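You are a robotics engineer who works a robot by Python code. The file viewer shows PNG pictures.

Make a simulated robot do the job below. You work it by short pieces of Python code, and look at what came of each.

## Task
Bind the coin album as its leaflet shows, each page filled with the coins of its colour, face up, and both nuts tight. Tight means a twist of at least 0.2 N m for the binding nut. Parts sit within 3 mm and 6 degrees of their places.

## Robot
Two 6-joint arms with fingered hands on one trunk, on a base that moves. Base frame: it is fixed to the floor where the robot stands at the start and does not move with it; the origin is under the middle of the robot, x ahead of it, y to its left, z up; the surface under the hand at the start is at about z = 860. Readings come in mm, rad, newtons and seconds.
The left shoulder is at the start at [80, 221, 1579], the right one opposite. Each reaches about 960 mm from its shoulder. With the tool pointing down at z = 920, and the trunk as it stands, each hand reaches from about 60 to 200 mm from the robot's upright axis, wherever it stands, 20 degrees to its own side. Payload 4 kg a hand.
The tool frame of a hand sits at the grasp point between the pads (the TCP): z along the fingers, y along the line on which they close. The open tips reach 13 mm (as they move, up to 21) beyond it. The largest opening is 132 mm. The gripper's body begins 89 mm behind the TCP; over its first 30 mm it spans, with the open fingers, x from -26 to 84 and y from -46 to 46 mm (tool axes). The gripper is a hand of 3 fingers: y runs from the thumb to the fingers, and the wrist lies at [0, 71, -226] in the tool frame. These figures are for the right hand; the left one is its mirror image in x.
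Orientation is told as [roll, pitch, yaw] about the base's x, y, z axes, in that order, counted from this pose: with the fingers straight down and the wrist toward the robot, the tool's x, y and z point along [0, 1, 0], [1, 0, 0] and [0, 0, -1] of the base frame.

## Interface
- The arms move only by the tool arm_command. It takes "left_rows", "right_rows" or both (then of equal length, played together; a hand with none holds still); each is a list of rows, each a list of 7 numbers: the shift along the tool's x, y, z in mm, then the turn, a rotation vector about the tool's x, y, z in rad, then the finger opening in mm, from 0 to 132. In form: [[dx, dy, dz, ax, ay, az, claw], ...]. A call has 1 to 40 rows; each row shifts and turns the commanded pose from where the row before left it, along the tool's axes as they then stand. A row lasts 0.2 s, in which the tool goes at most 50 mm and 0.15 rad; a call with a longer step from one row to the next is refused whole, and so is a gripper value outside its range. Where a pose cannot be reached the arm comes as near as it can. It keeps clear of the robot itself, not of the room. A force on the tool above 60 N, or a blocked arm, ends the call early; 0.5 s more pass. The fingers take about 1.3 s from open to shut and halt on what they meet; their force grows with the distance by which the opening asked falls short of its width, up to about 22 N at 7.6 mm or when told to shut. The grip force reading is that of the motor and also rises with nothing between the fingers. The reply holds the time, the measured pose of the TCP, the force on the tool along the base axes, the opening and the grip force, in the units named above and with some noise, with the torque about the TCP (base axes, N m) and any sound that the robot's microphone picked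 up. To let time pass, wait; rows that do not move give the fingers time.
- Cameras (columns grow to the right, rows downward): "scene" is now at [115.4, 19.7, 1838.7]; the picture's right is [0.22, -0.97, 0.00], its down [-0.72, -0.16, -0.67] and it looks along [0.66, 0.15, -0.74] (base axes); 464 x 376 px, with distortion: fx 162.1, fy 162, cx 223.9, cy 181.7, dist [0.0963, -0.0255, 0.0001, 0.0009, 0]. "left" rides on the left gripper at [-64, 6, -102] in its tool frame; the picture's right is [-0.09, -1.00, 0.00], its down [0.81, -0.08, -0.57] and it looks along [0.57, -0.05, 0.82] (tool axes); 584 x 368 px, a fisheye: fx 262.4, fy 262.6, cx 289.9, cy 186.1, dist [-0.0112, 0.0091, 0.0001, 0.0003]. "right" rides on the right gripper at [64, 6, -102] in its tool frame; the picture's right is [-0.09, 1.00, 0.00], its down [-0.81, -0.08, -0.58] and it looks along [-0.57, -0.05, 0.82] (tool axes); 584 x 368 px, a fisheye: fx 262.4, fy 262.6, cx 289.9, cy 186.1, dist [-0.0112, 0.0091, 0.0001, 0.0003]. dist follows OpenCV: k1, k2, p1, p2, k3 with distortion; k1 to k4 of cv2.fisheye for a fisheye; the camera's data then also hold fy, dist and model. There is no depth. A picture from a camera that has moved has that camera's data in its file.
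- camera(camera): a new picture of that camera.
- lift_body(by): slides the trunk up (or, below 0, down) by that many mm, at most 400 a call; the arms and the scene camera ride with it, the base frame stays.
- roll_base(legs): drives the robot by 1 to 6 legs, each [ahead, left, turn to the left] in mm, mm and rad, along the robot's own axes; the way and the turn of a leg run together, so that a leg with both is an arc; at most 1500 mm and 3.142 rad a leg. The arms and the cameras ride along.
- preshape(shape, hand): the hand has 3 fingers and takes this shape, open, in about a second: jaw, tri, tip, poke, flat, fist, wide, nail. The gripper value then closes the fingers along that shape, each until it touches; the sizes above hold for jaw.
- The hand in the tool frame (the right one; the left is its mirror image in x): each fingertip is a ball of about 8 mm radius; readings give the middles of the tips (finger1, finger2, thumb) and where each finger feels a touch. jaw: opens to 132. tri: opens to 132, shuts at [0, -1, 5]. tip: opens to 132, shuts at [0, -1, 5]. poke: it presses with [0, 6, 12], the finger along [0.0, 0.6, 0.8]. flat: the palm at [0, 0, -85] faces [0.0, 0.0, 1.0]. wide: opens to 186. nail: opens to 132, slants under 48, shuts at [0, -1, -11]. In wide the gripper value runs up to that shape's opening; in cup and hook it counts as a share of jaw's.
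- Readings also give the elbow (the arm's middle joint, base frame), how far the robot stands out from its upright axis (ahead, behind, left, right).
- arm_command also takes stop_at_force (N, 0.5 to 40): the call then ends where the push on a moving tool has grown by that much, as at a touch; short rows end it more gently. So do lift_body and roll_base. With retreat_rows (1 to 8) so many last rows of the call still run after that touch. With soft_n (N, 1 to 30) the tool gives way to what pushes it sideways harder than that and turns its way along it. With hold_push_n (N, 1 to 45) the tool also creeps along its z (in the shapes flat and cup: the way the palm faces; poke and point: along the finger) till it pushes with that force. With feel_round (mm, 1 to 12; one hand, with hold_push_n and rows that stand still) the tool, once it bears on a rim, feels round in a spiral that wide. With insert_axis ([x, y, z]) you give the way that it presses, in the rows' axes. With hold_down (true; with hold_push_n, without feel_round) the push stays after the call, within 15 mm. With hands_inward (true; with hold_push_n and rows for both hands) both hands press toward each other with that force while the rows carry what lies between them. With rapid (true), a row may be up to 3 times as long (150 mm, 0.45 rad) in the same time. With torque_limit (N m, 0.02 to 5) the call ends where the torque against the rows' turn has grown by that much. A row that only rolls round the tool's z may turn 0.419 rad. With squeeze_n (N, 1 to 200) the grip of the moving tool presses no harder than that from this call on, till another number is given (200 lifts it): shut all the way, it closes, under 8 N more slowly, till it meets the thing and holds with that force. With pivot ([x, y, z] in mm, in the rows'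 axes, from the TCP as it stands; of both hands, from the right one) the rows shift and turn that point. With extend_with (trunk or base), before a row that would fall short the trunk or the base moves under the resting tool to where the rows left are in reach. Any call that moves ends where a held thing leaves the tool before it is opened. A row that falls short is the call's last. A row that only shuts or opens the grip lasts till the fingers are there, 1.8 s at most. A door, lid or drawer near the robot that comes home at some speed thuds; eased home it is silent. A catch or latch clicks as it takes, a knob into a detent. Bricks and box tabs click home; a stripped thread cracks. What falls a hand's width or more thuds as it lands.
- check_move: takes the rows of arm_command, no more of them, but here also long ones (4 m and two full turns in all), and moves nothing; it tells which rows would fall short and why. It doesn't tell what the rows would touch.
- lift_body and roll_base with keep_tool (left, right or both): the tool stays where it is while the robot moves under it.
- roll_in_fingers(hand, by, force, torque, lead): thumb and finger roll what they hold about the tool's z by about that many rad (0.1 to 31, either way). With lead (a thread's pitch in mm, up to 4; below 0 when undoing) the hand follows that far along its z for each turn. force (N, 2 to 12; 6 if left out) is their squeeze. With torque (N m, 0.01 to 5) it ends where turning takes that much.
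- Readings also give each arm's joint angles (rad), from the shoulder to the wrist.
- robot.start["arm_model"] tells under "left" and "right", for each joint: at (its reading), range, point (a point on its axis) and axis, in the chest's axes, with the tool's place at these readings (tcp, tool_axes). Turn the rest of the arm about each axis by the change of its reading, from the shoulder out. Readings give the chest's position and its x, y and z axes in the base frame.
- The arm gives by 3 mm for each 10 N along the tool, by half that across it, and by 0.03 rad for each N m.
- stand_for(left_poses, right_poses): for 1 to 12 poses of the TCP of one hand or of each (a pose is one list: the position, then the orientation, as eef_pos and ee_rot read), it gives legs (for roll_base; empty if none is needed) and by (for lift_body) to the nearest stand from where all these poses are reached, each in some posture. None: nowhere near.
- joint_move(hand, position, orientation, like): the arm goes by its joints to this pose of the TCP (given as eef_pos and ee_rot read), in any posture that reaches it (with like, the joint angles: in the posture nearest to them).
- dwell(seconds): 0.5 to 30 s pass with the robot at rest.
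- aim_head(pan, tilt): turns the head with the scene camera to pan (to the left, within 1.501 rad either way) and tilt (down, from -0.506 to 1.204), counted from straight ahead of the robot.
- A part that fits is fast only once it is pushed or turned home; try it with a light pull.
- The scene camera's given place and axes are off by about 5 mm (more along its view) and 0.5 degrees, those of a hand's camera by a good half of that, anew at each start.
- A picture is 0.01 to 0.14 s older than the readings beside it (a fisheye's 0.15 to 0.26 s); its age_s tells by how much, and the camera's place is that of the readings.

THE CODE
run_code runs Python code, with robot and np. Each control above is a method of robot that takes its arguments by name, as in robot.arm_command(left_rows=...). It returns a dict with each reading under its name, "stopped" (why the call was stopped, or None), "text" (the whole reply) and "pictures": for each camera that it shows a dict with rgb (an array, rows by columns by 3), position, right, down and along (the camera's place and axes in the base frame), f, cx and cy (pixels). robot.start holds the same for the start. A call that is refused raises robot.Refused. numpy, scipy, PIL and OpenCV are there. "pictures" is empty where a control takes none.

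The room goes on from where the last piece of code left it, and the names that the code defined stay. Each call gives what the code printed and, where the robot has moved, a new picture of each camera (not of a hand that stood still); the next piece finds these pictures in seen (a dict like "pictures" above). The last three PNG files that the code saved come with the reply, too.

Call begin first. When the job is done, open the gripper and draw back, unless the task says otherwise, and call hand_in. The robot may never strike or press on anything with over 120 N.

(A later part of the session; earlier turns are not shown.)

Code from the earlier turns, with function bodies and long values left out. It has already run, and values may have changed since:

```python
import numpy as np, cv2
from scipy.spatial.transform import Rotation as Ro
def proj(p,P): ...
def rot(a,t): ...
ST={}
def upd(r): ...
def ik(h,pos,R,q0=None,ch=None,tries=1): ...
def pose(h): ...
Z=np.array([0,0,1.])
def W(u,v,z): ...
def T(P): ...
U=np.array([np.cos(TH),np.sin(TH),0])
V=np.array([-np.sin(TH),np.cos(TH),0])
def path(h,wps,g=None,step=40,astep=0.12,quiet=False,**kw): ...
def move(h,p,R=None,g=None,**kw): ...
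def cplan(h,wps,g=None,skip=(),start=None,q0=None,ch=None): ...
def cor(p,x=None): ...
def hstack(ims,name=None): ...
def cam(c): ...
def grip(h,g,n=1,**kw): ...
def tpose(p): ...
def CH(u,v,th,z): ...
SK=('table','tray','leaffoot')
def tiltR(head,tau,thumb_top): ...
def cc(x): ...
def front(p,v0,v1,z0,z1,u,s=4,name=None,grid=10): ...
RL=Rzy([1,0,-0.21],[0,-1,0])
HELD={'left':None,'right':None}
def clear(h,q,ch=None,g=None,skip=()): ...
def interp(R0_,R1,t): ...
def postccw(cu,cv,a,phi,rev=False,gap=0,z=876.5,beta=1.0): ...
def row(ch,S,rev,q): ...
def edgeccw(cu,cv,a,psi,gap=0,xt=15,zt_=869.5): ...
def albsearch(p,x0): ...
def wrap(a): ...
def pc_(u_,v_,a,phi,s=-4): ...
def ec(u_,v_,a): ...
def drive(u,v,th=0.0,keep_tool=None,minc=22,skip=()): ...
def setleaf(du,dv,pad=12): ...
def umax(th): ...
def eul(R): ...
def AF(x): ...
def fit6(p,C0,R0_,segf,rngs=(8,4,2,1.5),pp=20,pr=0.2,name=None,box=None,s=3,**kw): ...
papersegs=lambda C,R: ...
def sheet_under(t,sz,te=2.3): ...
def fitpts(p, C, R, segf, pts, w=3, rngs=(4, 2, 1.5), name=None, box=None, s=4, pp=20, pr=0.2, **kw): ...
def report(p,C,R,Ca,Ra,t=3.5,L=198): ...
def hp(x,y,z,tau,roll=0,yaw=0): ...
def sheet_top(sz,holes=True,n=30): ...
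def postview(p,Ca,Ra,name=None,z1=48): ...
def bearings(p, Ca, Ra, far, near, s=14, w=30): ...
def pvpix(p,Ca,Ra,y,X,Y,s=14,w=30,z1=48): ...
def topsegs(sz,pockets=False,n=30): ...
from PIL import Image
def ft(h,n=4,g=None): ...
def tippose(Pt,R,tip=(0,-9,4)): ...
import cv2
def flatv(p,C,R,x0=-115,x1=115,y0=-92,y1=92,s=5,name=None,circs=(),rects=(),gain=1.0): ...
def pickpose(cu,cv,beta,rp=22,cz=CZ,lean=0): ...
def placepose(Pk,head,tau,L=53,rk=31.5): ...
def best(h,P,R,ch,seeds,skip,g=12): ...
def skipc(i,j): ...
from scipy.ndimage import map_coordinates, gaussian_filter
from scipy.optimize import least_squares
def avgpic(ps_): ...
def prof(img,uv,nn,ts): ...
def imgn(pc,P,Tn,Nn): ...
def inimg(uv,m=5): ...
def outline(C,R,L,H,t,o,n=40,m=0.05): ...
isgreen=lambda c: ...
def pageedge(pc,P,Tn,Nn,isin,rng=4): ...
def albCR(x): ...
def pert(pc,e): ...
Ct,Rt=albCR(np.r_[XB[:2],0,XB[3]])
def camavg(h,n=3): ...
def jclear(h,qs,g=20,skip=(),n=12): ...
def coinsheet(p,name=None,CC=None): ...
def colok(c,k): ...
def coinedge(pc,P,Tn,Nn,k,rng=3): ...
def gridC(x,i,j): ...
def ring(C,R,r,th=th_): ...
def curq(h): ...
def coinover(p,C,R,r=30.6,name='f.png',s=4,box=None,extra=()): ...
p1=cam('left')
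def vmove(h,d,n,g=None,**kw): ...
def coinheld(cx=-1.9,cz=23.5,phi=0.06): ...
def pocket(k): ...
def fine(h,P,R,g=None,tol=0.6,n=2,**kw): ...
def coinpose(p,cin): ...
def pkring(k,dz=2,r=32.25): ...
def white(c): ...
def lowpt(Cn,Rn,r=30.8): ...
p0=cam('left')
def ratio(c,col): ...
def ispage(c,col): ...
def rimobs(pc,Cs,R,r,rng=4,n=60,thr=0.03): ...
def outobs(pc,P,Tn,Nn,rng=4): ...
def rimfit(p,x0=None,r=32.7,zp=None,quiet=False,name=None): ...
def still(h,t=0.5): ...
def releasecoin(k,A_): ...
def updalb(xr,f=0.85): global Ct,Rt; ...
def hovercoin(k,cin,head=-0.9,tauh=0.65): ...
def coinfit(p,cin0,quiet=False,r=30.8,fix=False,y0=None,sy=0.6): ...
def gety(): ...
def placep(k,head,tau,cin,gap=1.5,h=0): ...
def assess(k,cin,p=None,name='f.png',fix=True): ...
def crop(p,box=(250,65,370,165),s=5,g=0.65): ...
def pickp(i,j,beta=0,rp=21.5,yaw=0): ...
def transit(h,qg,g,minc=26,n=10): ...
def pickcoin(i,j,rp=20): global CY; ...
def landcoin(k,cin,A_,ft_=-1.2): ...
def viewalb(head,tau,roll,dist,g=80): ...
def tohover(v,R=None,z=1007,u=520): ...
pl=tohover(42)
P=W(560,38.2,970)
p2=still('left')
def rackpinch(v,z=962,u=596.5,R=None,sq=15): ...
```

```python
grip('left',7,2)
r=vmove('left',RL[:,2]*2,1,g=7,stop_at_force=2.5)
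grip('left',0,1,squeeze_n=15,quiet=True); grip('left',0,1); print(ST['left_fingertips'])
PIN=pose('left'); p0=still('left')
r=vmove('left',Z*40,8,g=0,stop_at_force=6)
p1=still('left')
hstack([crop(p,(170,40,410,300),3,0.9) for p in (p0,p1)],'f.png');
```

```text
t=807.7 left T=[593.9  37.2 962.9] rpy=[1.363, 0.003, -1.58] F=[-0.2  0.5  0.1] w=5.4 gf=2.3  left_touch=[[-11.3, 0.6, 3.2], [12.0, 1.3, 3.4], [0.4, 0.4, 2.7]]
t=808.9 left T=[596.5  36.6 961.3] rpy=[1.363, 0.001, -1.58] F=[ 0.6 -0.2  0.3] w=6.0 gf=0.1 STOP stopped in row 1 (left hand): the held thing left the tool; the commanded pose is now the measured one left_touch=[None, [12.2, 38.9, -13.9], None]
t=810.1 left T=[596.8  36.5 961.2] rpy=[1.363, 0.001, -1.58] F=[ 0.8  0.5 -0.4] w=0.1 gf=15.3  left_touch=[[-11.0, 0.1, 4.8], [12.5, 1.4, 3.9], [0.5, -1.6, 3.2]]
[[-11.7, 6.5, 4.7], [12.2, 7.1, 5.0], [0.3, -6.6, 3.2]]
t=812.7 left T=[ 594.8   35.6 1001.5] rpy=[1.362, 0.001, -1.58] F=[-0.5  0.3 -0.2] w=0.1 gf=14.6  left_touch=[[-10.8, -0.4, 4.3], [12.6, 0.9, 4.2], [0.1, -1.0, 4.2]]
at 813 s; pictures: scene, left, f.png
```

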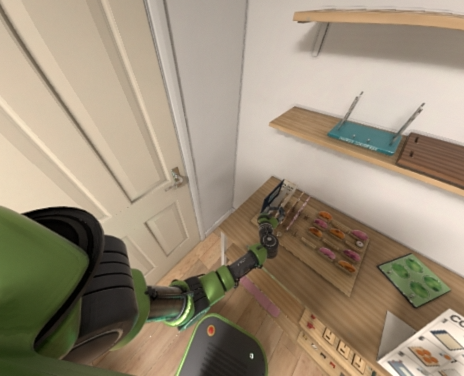

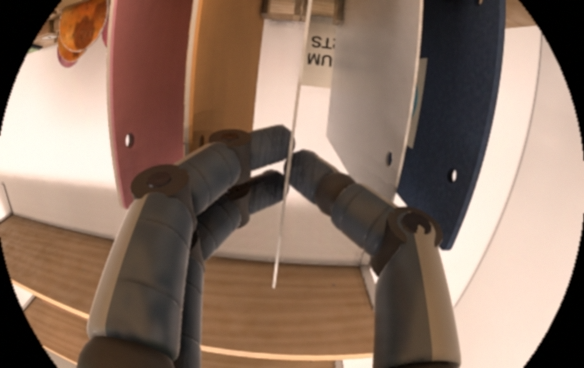

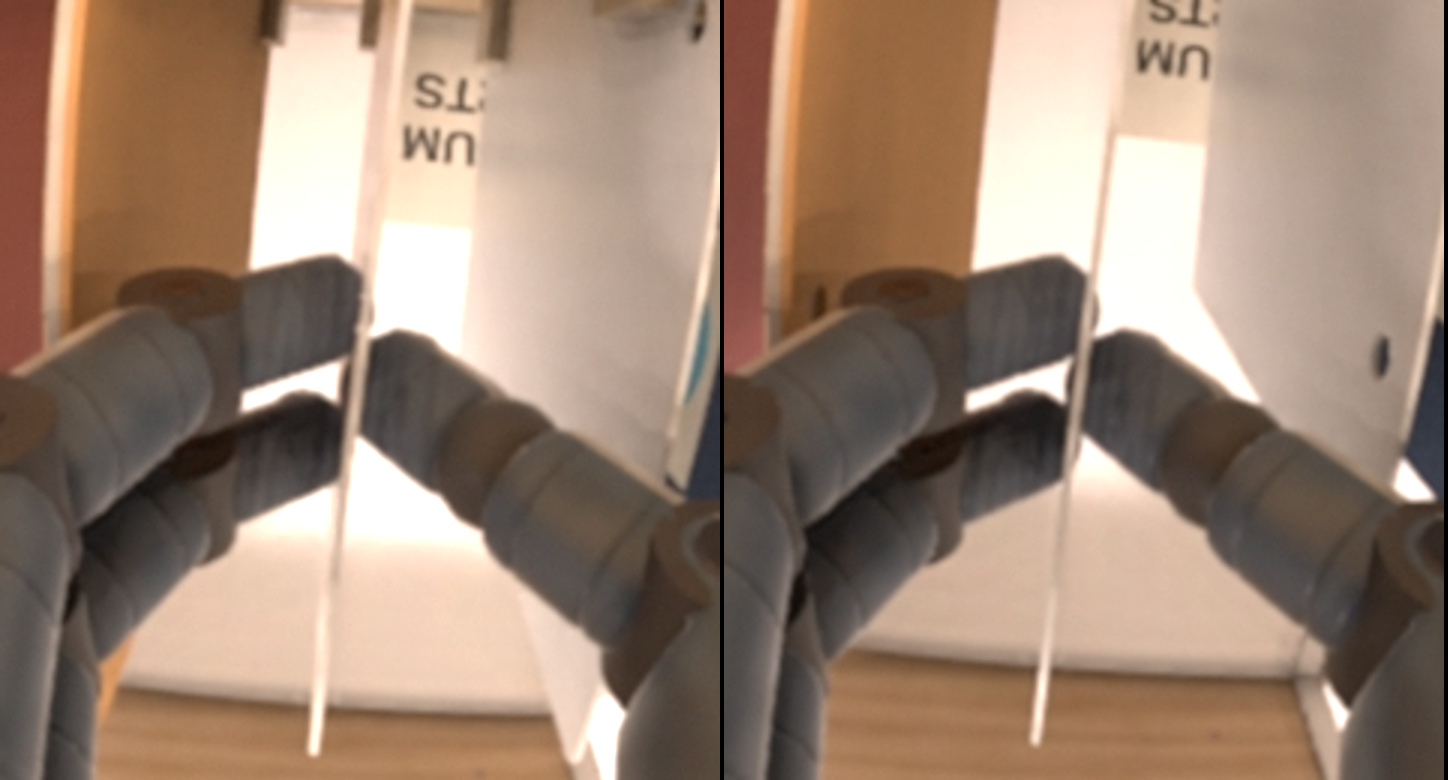

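```python
def setheld(PIN,L=199,H=153.5,cu=686.5,cz=947.2,droop=(0,0.3)):
    global SHT
    tp,tR=PIN; C=W(cu,T(tp+tR@[0,0,4])[1],cz); Rs=np.c_[U,Z,-V]
    SHT=(tR.T@(C-tp),tR.T@Rs)
    g=np.array([[x,y,0] for x in np.linspace(-L/2,L/2,5) for y in np.linspace(-H/2,H/2,4)])
    pts=SHT[0]+g@SHT[1].T; pin=np.array([0,0,4.])
    HELD['left']=np.vstack([pin+(pts-pin)@rot([1,0,0],a).T for a in droop])
    print('sheet in tool',SHT[0])
setheld(PIN,droop=(0,))
r=vmove('left',Z*188,10,g=0,stop_at_force=6)
setheld(PIN,droop=(0,0.25))
KEEP=(W(650,-290,1090),tiltR(-0.55,0,False))
wps=[(W(520,-20,1195),RL),(W(540,-170,1170),interp((np.zeros(3),RL),(np.zeros(3),KEEP[1]),0.6)[1] if False else Ro.from_rotvec(Ro.from_matrix(KEEP[1]@RL.T).as_rotvec()*0.6).as_matrix()@RL),KEEP]
print(cplan('left',wps,g=2))
for st in [(-50,-160,0.35),(0,-175,-0.1),(60,-190,-0.6)]:
    ch=CH(*st,1450); e,q,m=ik('left',*KEEP,np.array([-0.3,0,0,1.8,0,-0.9,0]),ch); print(st,e,q,m,clear('left',q,ch,2))
```

```text
sheet in tool [ 4.81 -0.78 90.67]
t=821.2 left T=[ 595.5   36.5 1188.5] rpy=[1.362, 0.001, -1.58] F=[0.3 0.1 1.5] w=0.1 gf=14.9  left_touch=[[-12.5, 1.3, 5.7], [11.2, -0.1, 4.0], [0.3, -0.8, 4.1]]
sheet in tool [ 4.81 -0.78 90.67]
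{'err': np.float64(0.0), 'margin': np.float64(0.51), 'clear': (43.1, 'rack', 78), 'q': array([-0.8 ,  0.53,  0.  ,  1.2 ,  0.11, -0.86, -0.14]), 'jump': np.float64(0.14)}
(-50, -160, 0.35) 1.3905608243124784e-13 [-0.8   0.53  0.    1.2   0.1  -0.86 -0.13] 1.0679754501728074 (97.7, 'wall', 61)
(0, -175, -0.1) 3.785470101381214e-13 [-0.43  0.11  0.    1.8   0.02 -1.04 -0.02] 0.7639176695936538 (97.7, 'wall', 61)
(60, -190, -0.6) 9.177243582608403e-12 [ 0.08 -0.36  0.    2.26  0.03 -1.03 -0.03] 0.3091617003748248 (97.7, 'wall', 61)
at 821 s; pictures: scene, left
```

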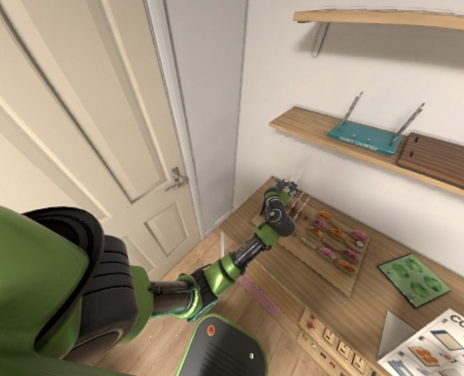

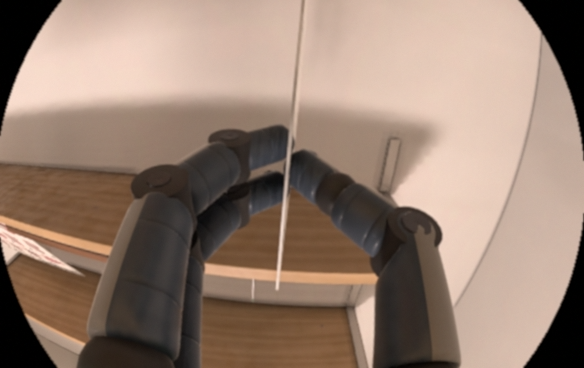

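```python
path('left',wps,g=0,step=25,astep=0.09)
p1=still('left')
drive(60,-190,-0.6,keep_tool='left')
p2=still('left'); print(ST['left_touch'],ST['left_joint angles'])
hstack([p1['rgb'],p2['rgb']],'f.png');
```

```text
t=826.3 left T=[ 649.8 -288.6 1092.5] rpy=[-1.495, -1.571, 0.946] F=[-0.1 -0.4 -0.3] w=0.1 gf=15.7  left_touch=[[-12.2, 1.1, 3.7], [10.1, 0.1, 2.0], [0.1, -1.3, 4.3]]
base [  58.02 -189.98   -0.59] None [563.0, 290.0, 297.0, 557.0]
[[-11.9, -0.4, 3.7], [11.3, 0.0, 3.8], [-0.3, -1.2, 5.9]] [0.063, -0.353, 0.0, 2.267, 0.016, -1.042, -0.026]
at 838 s; pictures: scene, right, left, f.png
```

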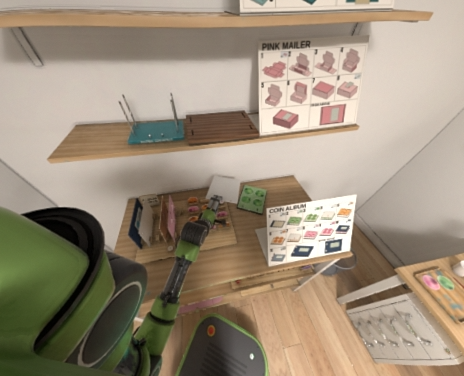

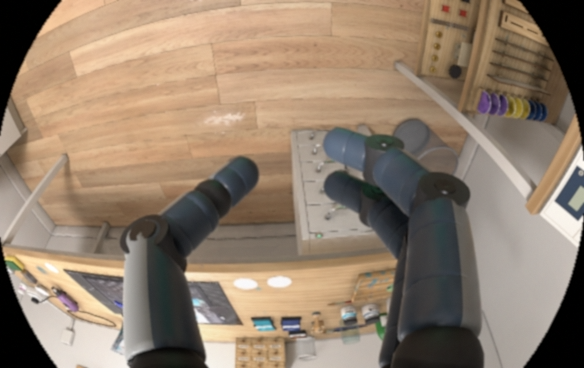

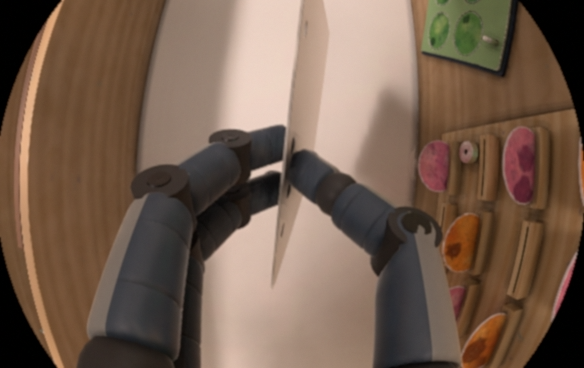

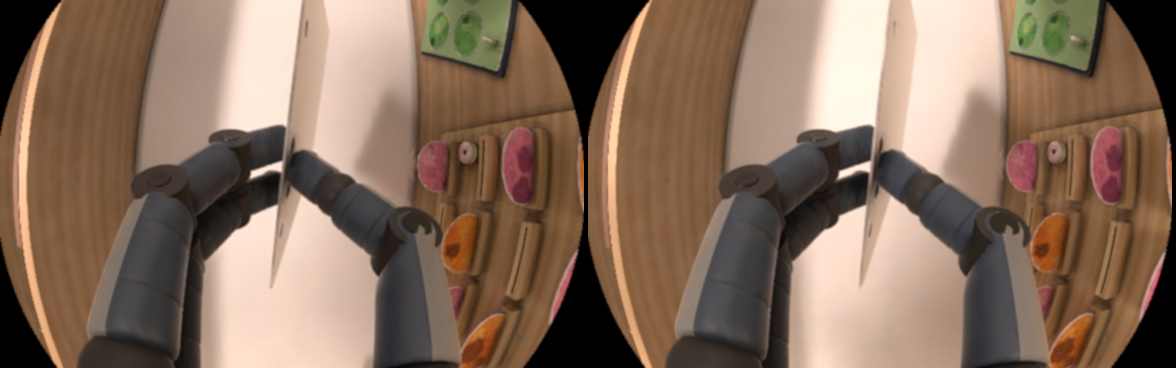

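```python
PINP=np.array([0,-0.7,4.])
def sheet_in_tool(phi,S=None):
    c,R=SHT if S is None else S; M=rot([1,0,0],phi); return PINP+M@(c-PINP),M@R
def layp(hh,pitch,phi,roll=0,dx=0,dy=0,dyaw=0,t=0.5):
    # tool pose that puts the underside's hole line hh above the back cover
    Rs=rot(Z,dyaw)@Rt@rot([0,1,0],pitch)@rot([1,0,0],roll); c,R=sheet_in_tool(phi)
    Cs=Ct+Rt@[-87.5+dx,dy,hh]-Rs@[-87.5,0,-t]; tR=Rs@R.T; return Cs-tR@c,tR
def sheet_world(p,phi,S=None):
    tp,tR=tpose(p); c,R=sheet_in_tool(phi,S); return tp+tR@c,tR@R
def sheetover(p,C,R,L=199,H=153.5,name='f.png',s=2,more=(),hx=-87.5):
    pc=cor(p); im=np.array(Image.fromarray(p['rgb']).resize((584*s,368*s),Image.BICUBIC))
    P=[outline(C,R,L,H,0,C,n=30,m=0)[0]]+[ring(C+R@[hx,y,0],R,4,np.linspace(0,6.283,10,endpoint=False))[0] for y in (45,-45)]
    for k,pts in enumerate([np.vstack(P)]+list(more)):
        for u_,v_ in proj(pc,pts):
            if np.isfinite(u_) and abs(u_)<2000 and abs(v_)<2000: cv2.circle(im,(int(round((u_+.5)*s-.5)),int(round((v_+.5)*s-.5))),1,[(255,0,0),(0,255,255),(255,255,0)][k%3],-1)
    if name: Image.fromarray(im).save(name)
    return im
P,Rr=layp(75,0.24,0.2)
print(T(P),cplan('left',[(P+Z*50,Rr),(P,Rr)],g=2,skip=SK))
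HELD['left']=None
for args in ((40,0.19,-0.2),(28,0.125,-0.4),(19,0.08,-0.48)):
    P_,R_=layp(*args); e,q,m=ik('left',P_,R_,curq('left')); print(args,T(P_),e,q,m,clear('left',q,None,2,('tray','leaffoot')))
setheld(PIN,droop=(0.2,))
```

```text
[ 714.31 -480.52  940.  ] {'err': np.float64(0.0), 'margin': np.float64(0.39), 'clear': (13.5, 'c02t', 11), 'q': array([-0.17,  0.1 ,  0.  ,  1.39, -0.02, -0.65,  0.09]), 'jump': np.float64(0.11)}
(40, 0.19, -0.2) [ 714.76 -480.83  906.4 ] 1.5605579591190309e-13 [-0.16  0.2   0.    1.38  0.01 -1.09  0.05] 0.9217950655522413 (12.7, 'table', 8)
(28, 0.125, -0.4) [ 715.02 -481.07  894.96] 1.5415204562033675e-13 [-0.16  0.26  0.    1.33  0.01 -1.24  0.05] 0.7718071731034408 (9.5, 'table', 8)
(19, 0.08, -0.48) [ 715.1  -481.15  886.15] 2.7285374803260406e-13 [-0.16  0.28  0.    1.29 -0.   -1.25  0.05] 0.75263199650761 (3.0, 'table', 8)
sheet in tool [ 4.81 -0.78 90.67]
at 838 s; pictures: none, as the robot has not moved
```

```python
ZS=4.2  # top of the stack above the back cover
def arcp(hh,tau,dx=0,dy=0,dyaw=0,roll=0,lift=0,t=0.5,arm=187):
    pitch=np.arcsin((hh-ZS)/arm); return layp(hh+lift,pitch,pitch-tau,roll,dx+arm*(1-np.cos(pitch))*(hh>35),dy,dyaw,t)
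P,Rr=arcp(80,0.22,lift=25)
wps=[(P+Z*50,Rr),(P,Rr)]; print(T(P),cplan('left',wps,g=2,skip=SK))
path('left',wps,g=0,step=20,astep=0.08); fine('left',P,Rr,0)
pl=still('left')
C,R=sheet_world(pl,0.2)
Cg=Ct+Z*ZS
sheetover(pl,C,R,more=[outline(Cg,Rt,199,153.5,0,Cg,n=30,m=0)[0],np.array([Ct+Rt@[-87.5,y,z] for y in (45,-45) for z in (4.2,11,18,25.3)])]);
```

```text
[ 728.46 -488.26  970.41] {'err': np.float64(0.0), 'margin': np.float64(0.37), 'clear': (36.6, 'wall', 61), 'q': array([-0.15,  0.18,  0.  ,  1.5 ,  0.04, -1.  ,  0.07]), 'jump': np.float64(0.1)}
t=841.5 left T=[ 728.3 -490.1  971.3] rpy=[-0.396, -1.355, -0.302] F=[ 1.1  0.2 -0.2] w=0.1 gf=14.7  left_touch=[[-12.3, -0.3, 3.9], [10.6, 0.0, 2.2], [-0.1, -0.9, 4.8]]
at 844 s; pictures: scene, left, f.png
```

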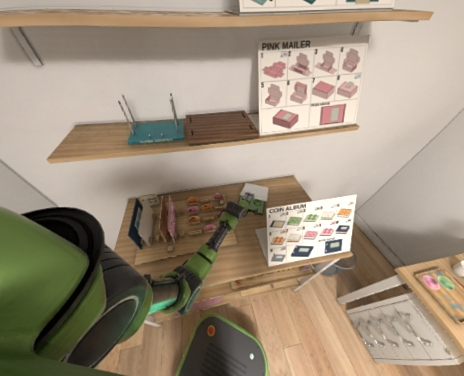

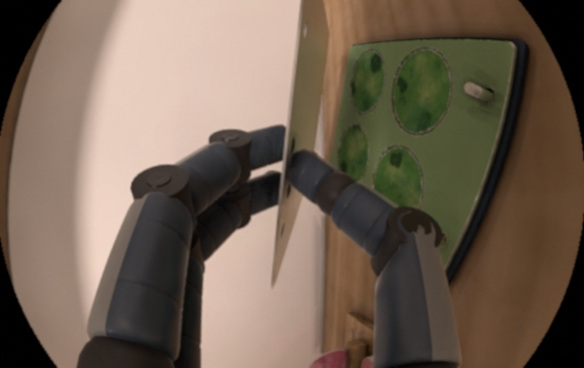

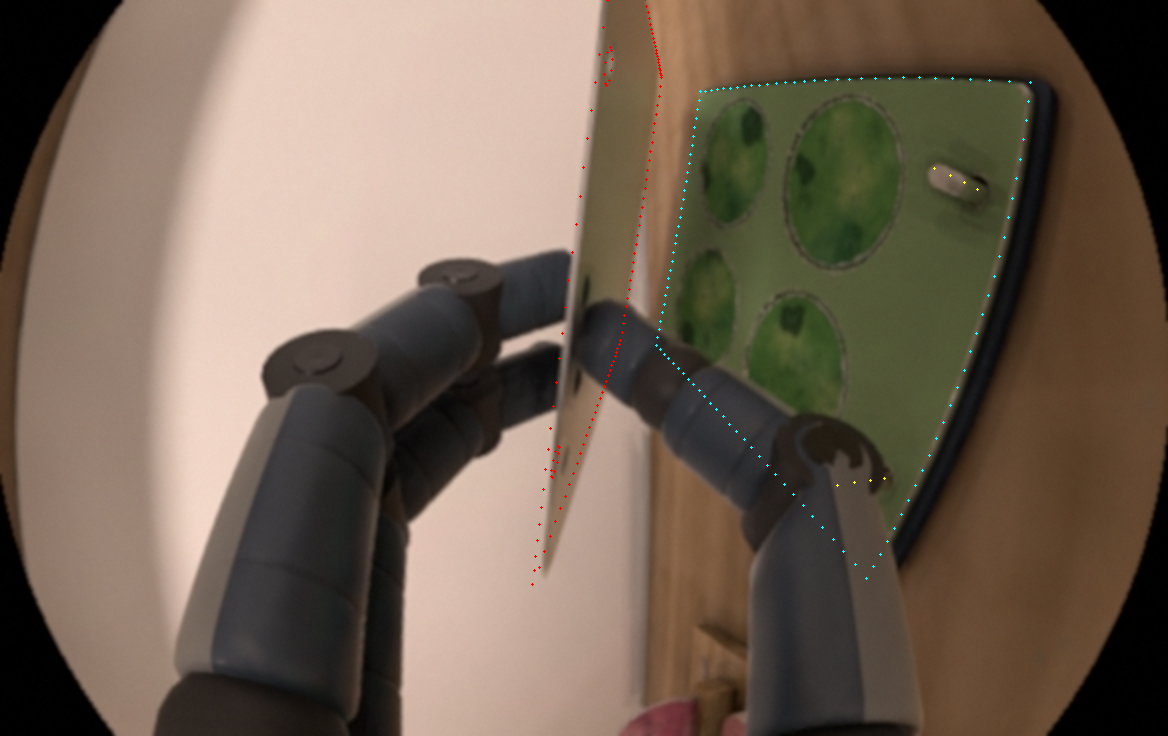

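```python
HELD['left']=None
xr,_,_,_=rimfit(pl); updalb(xr,0.7)
wps=[arcp(80,0.22,lift=2),arcp(60,0.32),arcp(45,0.42),arcp(36,0.48)]
print(cplan('left',wps,g=2,skip=('tray','leaffoot')))
r=path('left',wps,g=0,step=5,astep=0.03,stop_at_force=5); fine('left',*wps[-1],0)
pl=still('left'); print(ST['left_mean force'],ST['left_wrist_torque'],ST['left_touch'])
pitch=np.arcsin((36-ZS)/187); C,R=sheet_world(pl,pitch-0.48)
def albdots(zs=None):
    Cg=Ct+Z*(ZS if zs is None else zs)
    return [outline(Cg,Rt,199,153.5,0,Cg,n=30,m=0)[0],np.array([Ct+Rt@[-87.5,y,z] for y in (45,-45) for z in (4.2,11,18,25.3)])]
sheetover(pl,C,R,more=albdots()); postview(pl,Ct,Rt,'pv.png');
```

```text
rims [-15.83  -0.35  -1.51   0.42   1.36   1.28] [] [17  0  0 22] 0.9
album [ 776.52 -530.79  864.8 ] 1.071
{'err': np.float64(0.0), 'margin': np.float64(0.8), 'clear': (14.5, 'table', 8), 'q': array([-0.16,  0.22,  0.  ,  1.4 ,  0.01, -1.21,  0.05]), 'jump': np.float64(0.11)}
t=847.6 left T=[ 707.5 -476.   902.4] rpy=[-0.083, -1.101, -0.627] F=[0.2 0.6 0.3] w=0.1 gf=15.2  left_touch=[[-10.8, 0.1, 6.2], [12.5, -0.4, 6.3], [0.0, -2.3, 1.8]]
[-1.22, 0.39, 0.3] [-0.02, -0.08, -0.01] [[-11.6, -0.2, 6.2], [11.5, 0.0, 6.2], [0.1, -2.4, 1.8]]
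at 849 s; pictures: scene, left, f.png, pv.png
```

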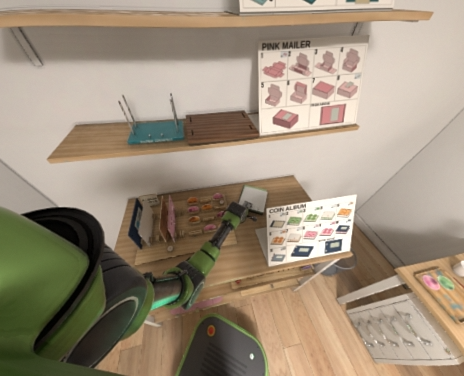

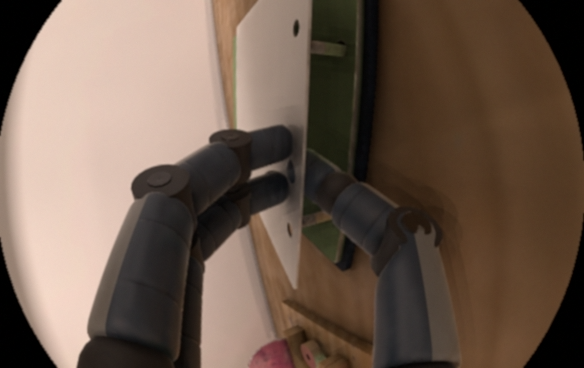

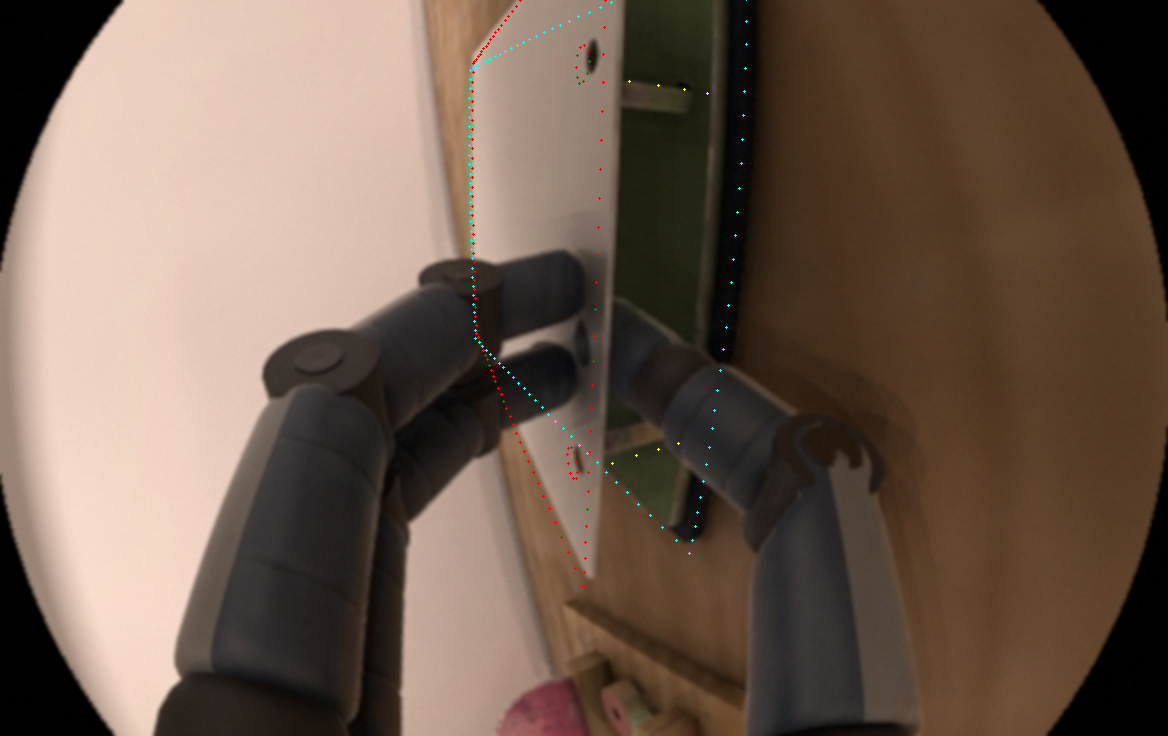

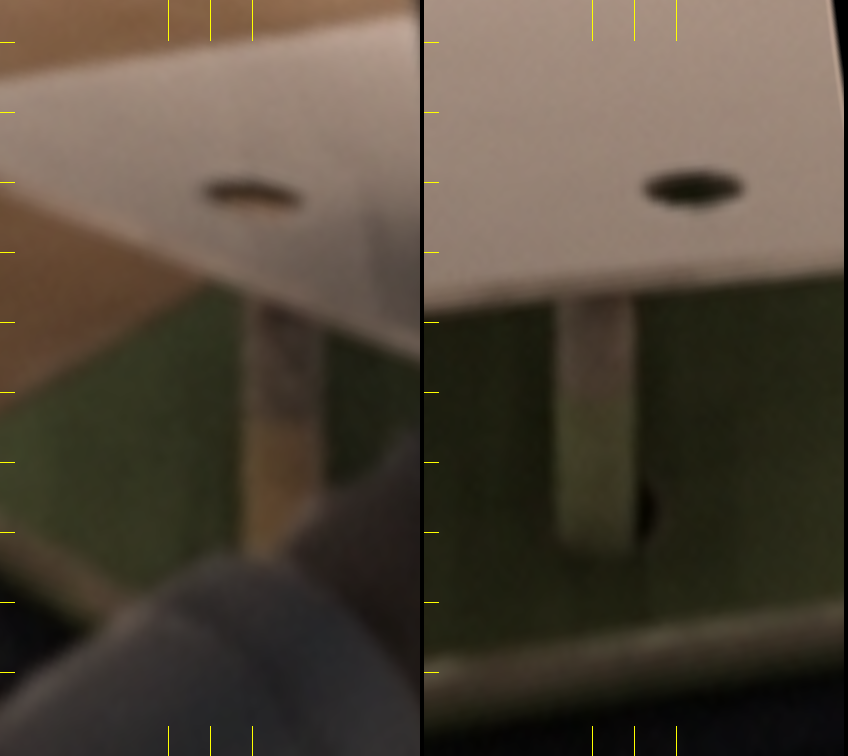

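```python
Ct=Ct+Rt@[15.83*0.7,0.35*0.7,0]; print(T(Ct))
def genedge(pc,P,Tn,Nn,rng,minc=2.0):
    uv,n=imgn(pc,P,Tn,Nn); ts=np.arange(-rng-2,rng+2.01,0.25); pr=prof(pc['rgb'],uv,n,ts)
    dv=np.linalg.norm(np.gradient(gaussian_filter(pr,(0,1.5,0)),axis=1),axis=-1)[:,8:-8]; j=dv.argmax(1)
    ok=inimg(uv,6)&(dv.max(1)>minc)&(j>0)&(j<dv.shape[1]-1)
    fin=np.zeros(len(P),bool)
    for sgn in (-3,3):
        c=prof(pc['rgb'],uv+n*(ts[j+8]+sgn)[:,None],n,np.array([0.]))[:,0]; fin|=(c.max(1)<95)&(np.abs(c[:,0]-c[:,2])<9)&(np.abs(c[:,0]-c[:,1])<9)
    return uv+n*ts[j+8][:,None],n,ok&~fin
def holepix(p,uv0,r=9,dark=True):
    img=p['rgb'].astype(float); x0,y0=np.round(uv0).astype(int)
    for it in range(2):
        sub=img[max(y0-r-3,0):y0+r+4,x0-r:x0+r+1]; bg=np.median(sub.reshape(-1,3),0); d=np.linalg.norm(sub-bg,axis=-1)
        from scipy.ndimage import label
        lb,n=label(d>0.45*np.percentile(d,98)); best=None
        for k in range(1,n+1):
            m=lb==k
            if m[0].any() or m[-1].any() or m[:,0].any() or m[:,-1].any(): continue
            if best is None or m.sum()>best.sum(): best=m
        if best is None: return None
        yy,xx=np.nonzero(best); c=np.array([xx.mean()+x0-r,yy.mean()+max(y0-r-3,0)]); x0,y0=np.round(c).astype(int)
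    return c
def fitsheet(p,C0,R0,holes,L=199,H=153.5,t=1.0,rngs=(7,3,2),name='f.png',far_on=None,sides=(0,1,2,3)):
    # C0,R0: top face; holes: pixel centres (far y=+45, near y=-45) or None
    pc=cor(p); o=np.array(pc['position']); tp,tR=tpose(p); pin=tp+tR@PINP; x=np.zeros(6)
    def CR(x): M=R0@Ro.from_rotvec(x[3:]*1e-2).as_matrix()@R0.T; return pin+M@(C0-pin)+R0@x[:3],M@R0
    for k,rng in enumerate((0,)+tuple(rngs)):
        C,R=CR(x); P,Tn,Nn,sid=outline(C,R,L,H,t,o,n=36,m=0.03)
        if rng: uv,n,ok=genedge(pc,P,Tn,Nn,rng); ok&=np.isin(sid,sides)
        def res(x):
            C,R=CR(x); out=[x/[4,4,1.5,5,8,4]]
            if rng: out.append(((proj(pc,outline(C,R,L,H,t,o,n=36,m=0.03)[0])-uv)*n).sum(1)[ok]/1.0)
            for y,h in zip((45,-45),holes):
                if h is not None: out.append((proj(pc,(C+R@[-87.5,y,-min(t,1)/2])[None])[0]-h)/0.25)
            if far_on is not None: out.append([((C+R@[L/2,0,-t]-Ct)[2]-far_on)/1.0])
            return np.concatenate(out)
        s=least_squares(res,x,loss='soft_l1'); x=s.x
    C,R=CR(x); print('sheet fit',x,[int((ok&(sid==i)).sum()) for i in range(4)],round(np.sqrt(np.mean(s.fun**2)),2))
    print('  holes',*[np.round(Rt.T@(C+R@[-87.5,y,-t]-Ct),1) for y in (45,-45)],'rpy',np.round(Ro.from_matrix(Rt.T@R).as_euler('xyz'),3).tolist(),'pinch',np.round(R.T@(pin-C),1))
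    if name: sheetover(p,C,R,L,H,name=name,more=albdots())
    return C,R
C,R=sheet_world(pl,pitch-0.48)
hs=[holepix(pl,np.array([289,230])),holepix(pl,np.array([296,28]))]; print(hs)
C,R=fitsheet(pl,C,R,hs,far_on=ZS+0.5); postview(pl,Ct,Rt,'pv.png');
```

```text
[ 786.36 -535.89  864.8 ]
[array([288.86, 229.6 ]), array([295.74,  27.65])]
sheet fit [-1.86 -1.41 -1.22 -0.11 -0.99 -1.64] [27, 25, 18, 17] 0.85
  holes [-99.2  40.8  34.3] [-101.1  -49.2   34.3] rpy [-0.001, 0.166, -0.022] pinch [-83.9  14.6   0.5]
at 849 s; pictures: f.png, pv.png
```

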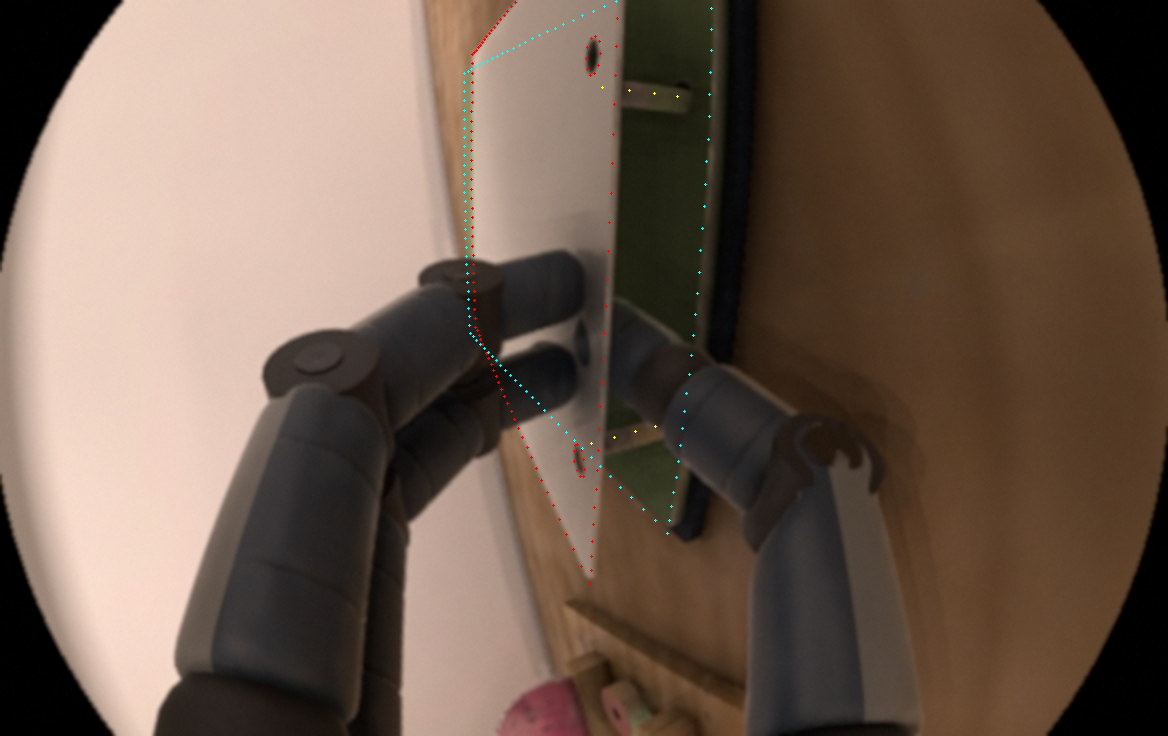

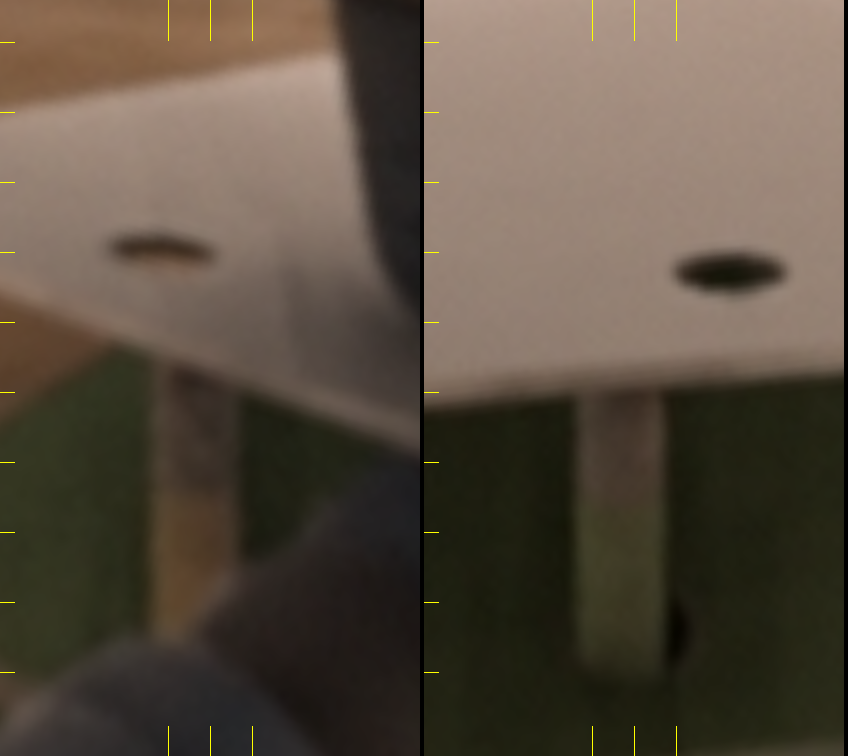

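```python
def postfind(p,zr=(8,15),r=3.1,which=(45,-45)):
    pc=cor(p); o=np.array(pc['position']); A=[];b=[]
    for y in which:
        B=Ct+Rt@[-87.5,y,0]; d=B-o; d[2]=0; d/=np.linalg.norm(d); rt=np.cross(d,Z)
        s=np.arange(-9,9.01,0.1); zz=np.linspace(*zr,8); P=B+s[None,:,None]*rt+zz[:,None,None]*Z
        uv=proj(pc,P.reshape(-1,3)); c=np.stack([map_coordinates(p['rgb'][...,k].astype(float),[uv[:,1],uv[:,0]],order=1) for k in range(3)],-1).reshape(len(zz),len(s),3)
        g=np.linalg.norm(np.gradient(gaussian_filter(c,(0,2,0)),axis=1),axis=-1).mean(0); n=int(r*10)
        sc=np.sqrt(g[:-2*n]*g[2*n:]); j=sc.argmax(); A.append((Rt.T@rt)[:2]); b.append(s[j+n])
    x=np.linalg.solve(np.array(A),np.array(b)); print('posts: bearings',np.round(b,2),'offset',x); return x
def shiftsheet(C,R,xa,dz=0,n=None,stop=4,gain=1.0,t=1.0,dyaw_=0):
    H0=C+R@[-87.5,0,-t]; yaw=Ro.from_matrix(Rt.T@R).as_euler('xyz')[2]-dyaw_
    tgt=Ct+Rt@[-87.5+xa[0],xa[1],0]; d=(tgt-H0)*[1,1,0]*gain+Z*dz; M=rot(Z,-yaw*gain); p,R_=pose('left')
    print('shift',Rt.T@d,'yaw',round(-yaw,3))
    return move('left',H0+d+M@(p-H0),M@R_,g=0,step=3,astep=0.01,stop_at_force=stop,quiet=True)
def remeasure(Sx,t=1.0,L=199,H=153.5,zr=(8,15),name='f.png',far=True):
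    p=still('left'); tp,tR=tpose(p); C,R=tp+tR@Sx[0],tR@Sx[1]
    hs=[holepix(p,proj(cor(p),(C+R@[-87.5,y,0])[None])[0]) for y in (45,-45)]
    if any(h is None for h in hs): print('holes',hs)
    C,R=fitsheet(p,C,R,hs,L,H,t,far_on=ZS+0.3 if far else None,name=name); xa=postfind(p,zr); postview(p,Ct,Rt,'pv.png')
    return p,C,R,xa,(tR.T@(C-tp),tR.T@R)
xa=postfind(pl); tp,tR=tpose(pl); Sx=(tR.T@(C-tp),tR.T@R)
r=shiftsheet(C,R,xa,dz=-3); print(r['stopped'])
pl,C,R,xa,Sx=remeasure(Sx)
```

```text
posts: bearings [-1.1 -1. ] offset [-0.39  1.07]
shift [12.25  5.24 -3.  ] yaw 0.022
None
sheet fit [ 0.01  0.01  0.03  0.37 -1.36 -2.17] [28, 25, 18, 15] 0.78
  holes [-86.4  46.6  32.5] [-88.1 -43.4  32.5] rpy [-0.001, 0.148, -0.019] pinch [-84.   14.6   0.5]
posts: bearings [ 0.5 -1.8] offset [2.5  1.31]
at 851 s; pictures: scene, left, f.png, pv.png
```

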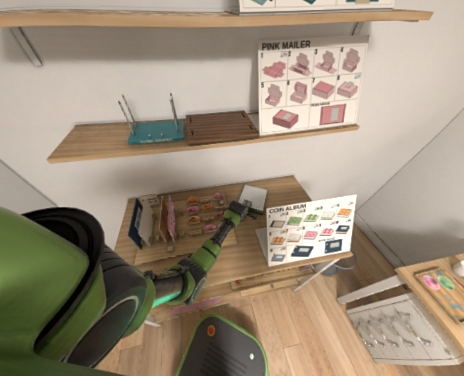

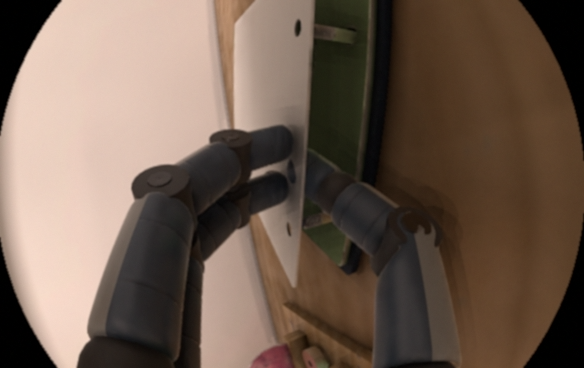

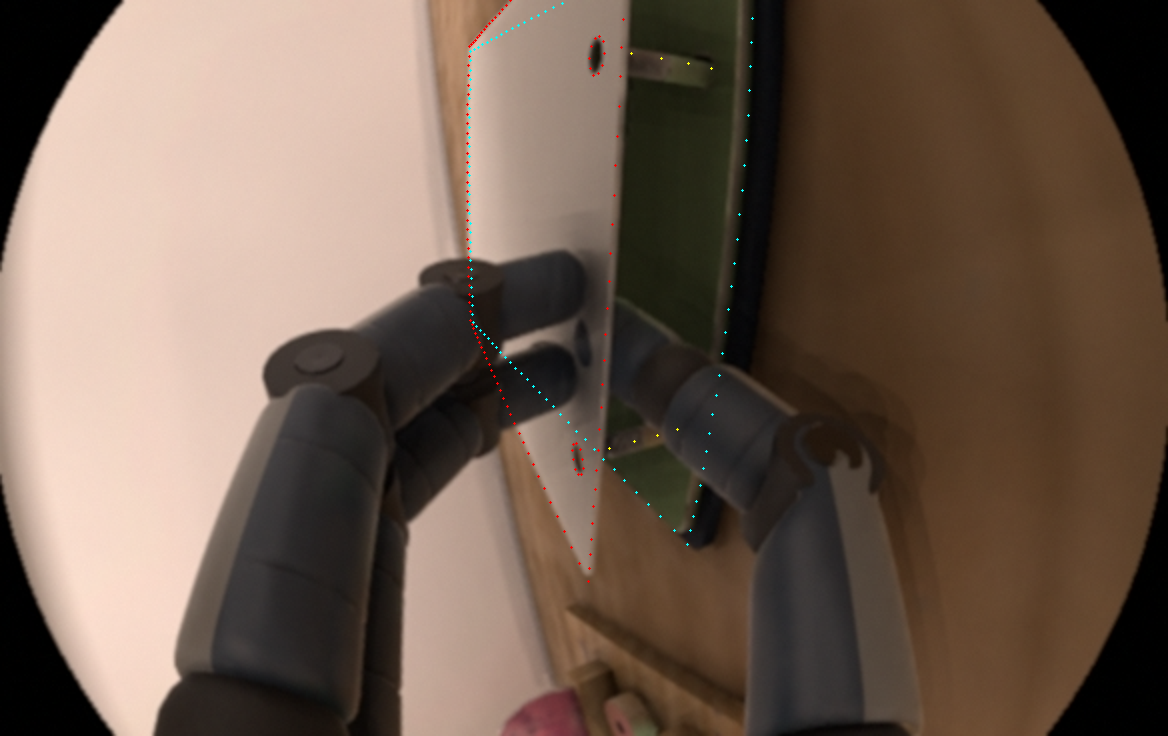

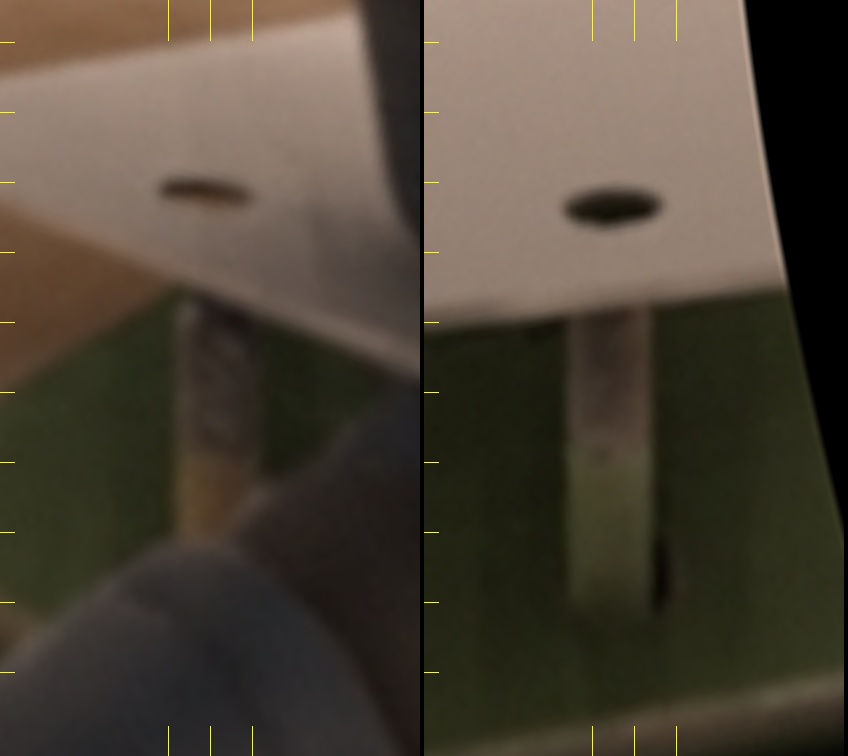

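```python
def steeper(dtau):
    p,R_=pose('left'); pin=p+R_@PINP; R2=R_@rot([1,0,0],dtau); return move('left',pin-R2@PINP,R2,g=0,astep=0.03,quiet=True)
steeper(0.07)
M=rot([1,0,0],-0.07); Sx=(PINP+M@(Sx[0]-PINP),M@Sx[1])
tp,tR=pose('left'); C,R=tp+tR@Sx[0],tR@Sx[1]
r=shiftsheet(C,R,xa,dz=-4); print(r['stopped'],T(pose('left')[0]),pose('left')[1][2,2])
pl,C,R,xa,Sx=remeasure(Sx)
```

```text
shift [ 1.51  0.29 -4.  ] yaw 0.017
None [ 719.91 -480.62  895.5 ] -0.5062297346686033
sheet fit [-0.04 -0.05 -0.    0.26 -1.96 -0.1 ] [28, 26, 14, 15] 0.84
  holes [-86.5  46.2  26.8] [-86.6 -43.8  26.9] rpy [-0.001, 0.12, -0.001] pinch [-83.9  14.7   0.5]
posts: bearings [ 0.3 -1.3] offset [1.65 1.  ]
at 854 s; pictures: scene, left, f.png, pv.png
```

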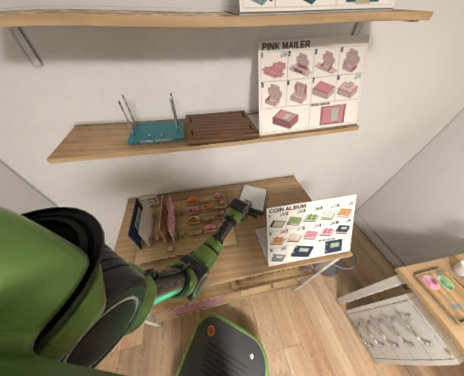

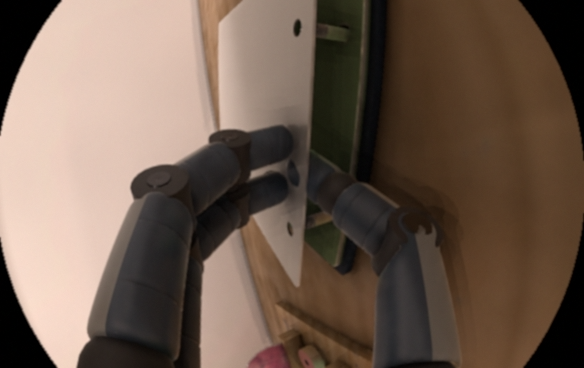

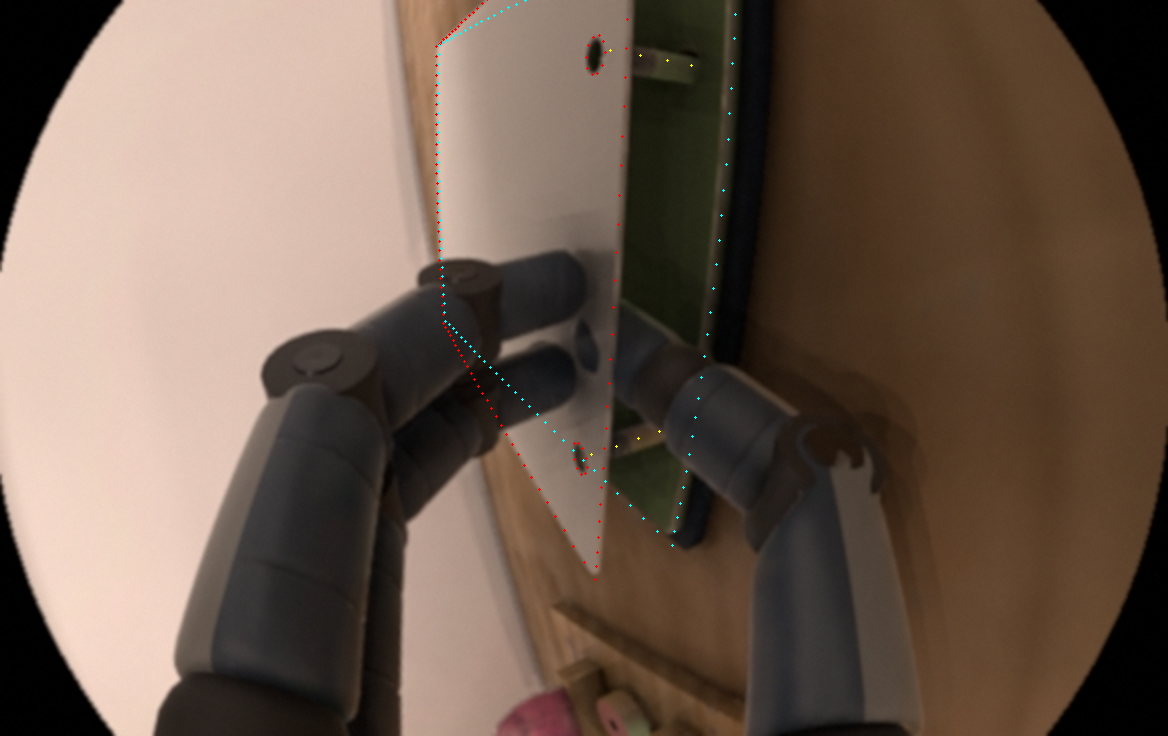

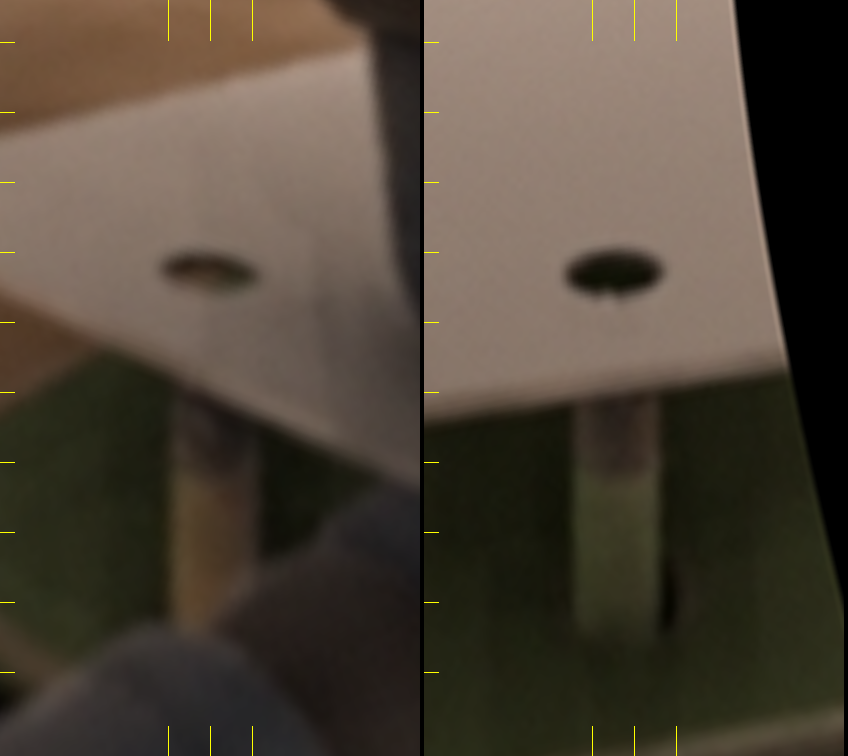

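```python
r=vmove('left',-Z*7+Rt[:,0]*0.5,5,g=0,stop_at_force=3)
pl=still('left'); print(ST['left_mean force'],ST['left_wrist_torque'])
postview(pl,Ct,Rt,'pv.png');
```

```text
t=855.2 left T=[ 722.6 -480.2  888.1] rpy=[-0.058, -1.041, -0.616] F=[-0.5  0.1  1.5] w=0.1 gf=15.1  left_touch=[[-10.8, 0.8, 8.4], [12.6, 1.4, 8.6], [0.0, -2.6, 1.0]]
[0.42, -0.09, 1.03] [-0.02, -0.15, -0.02]
at 856 s; pictures: scene, left, pv.png
```

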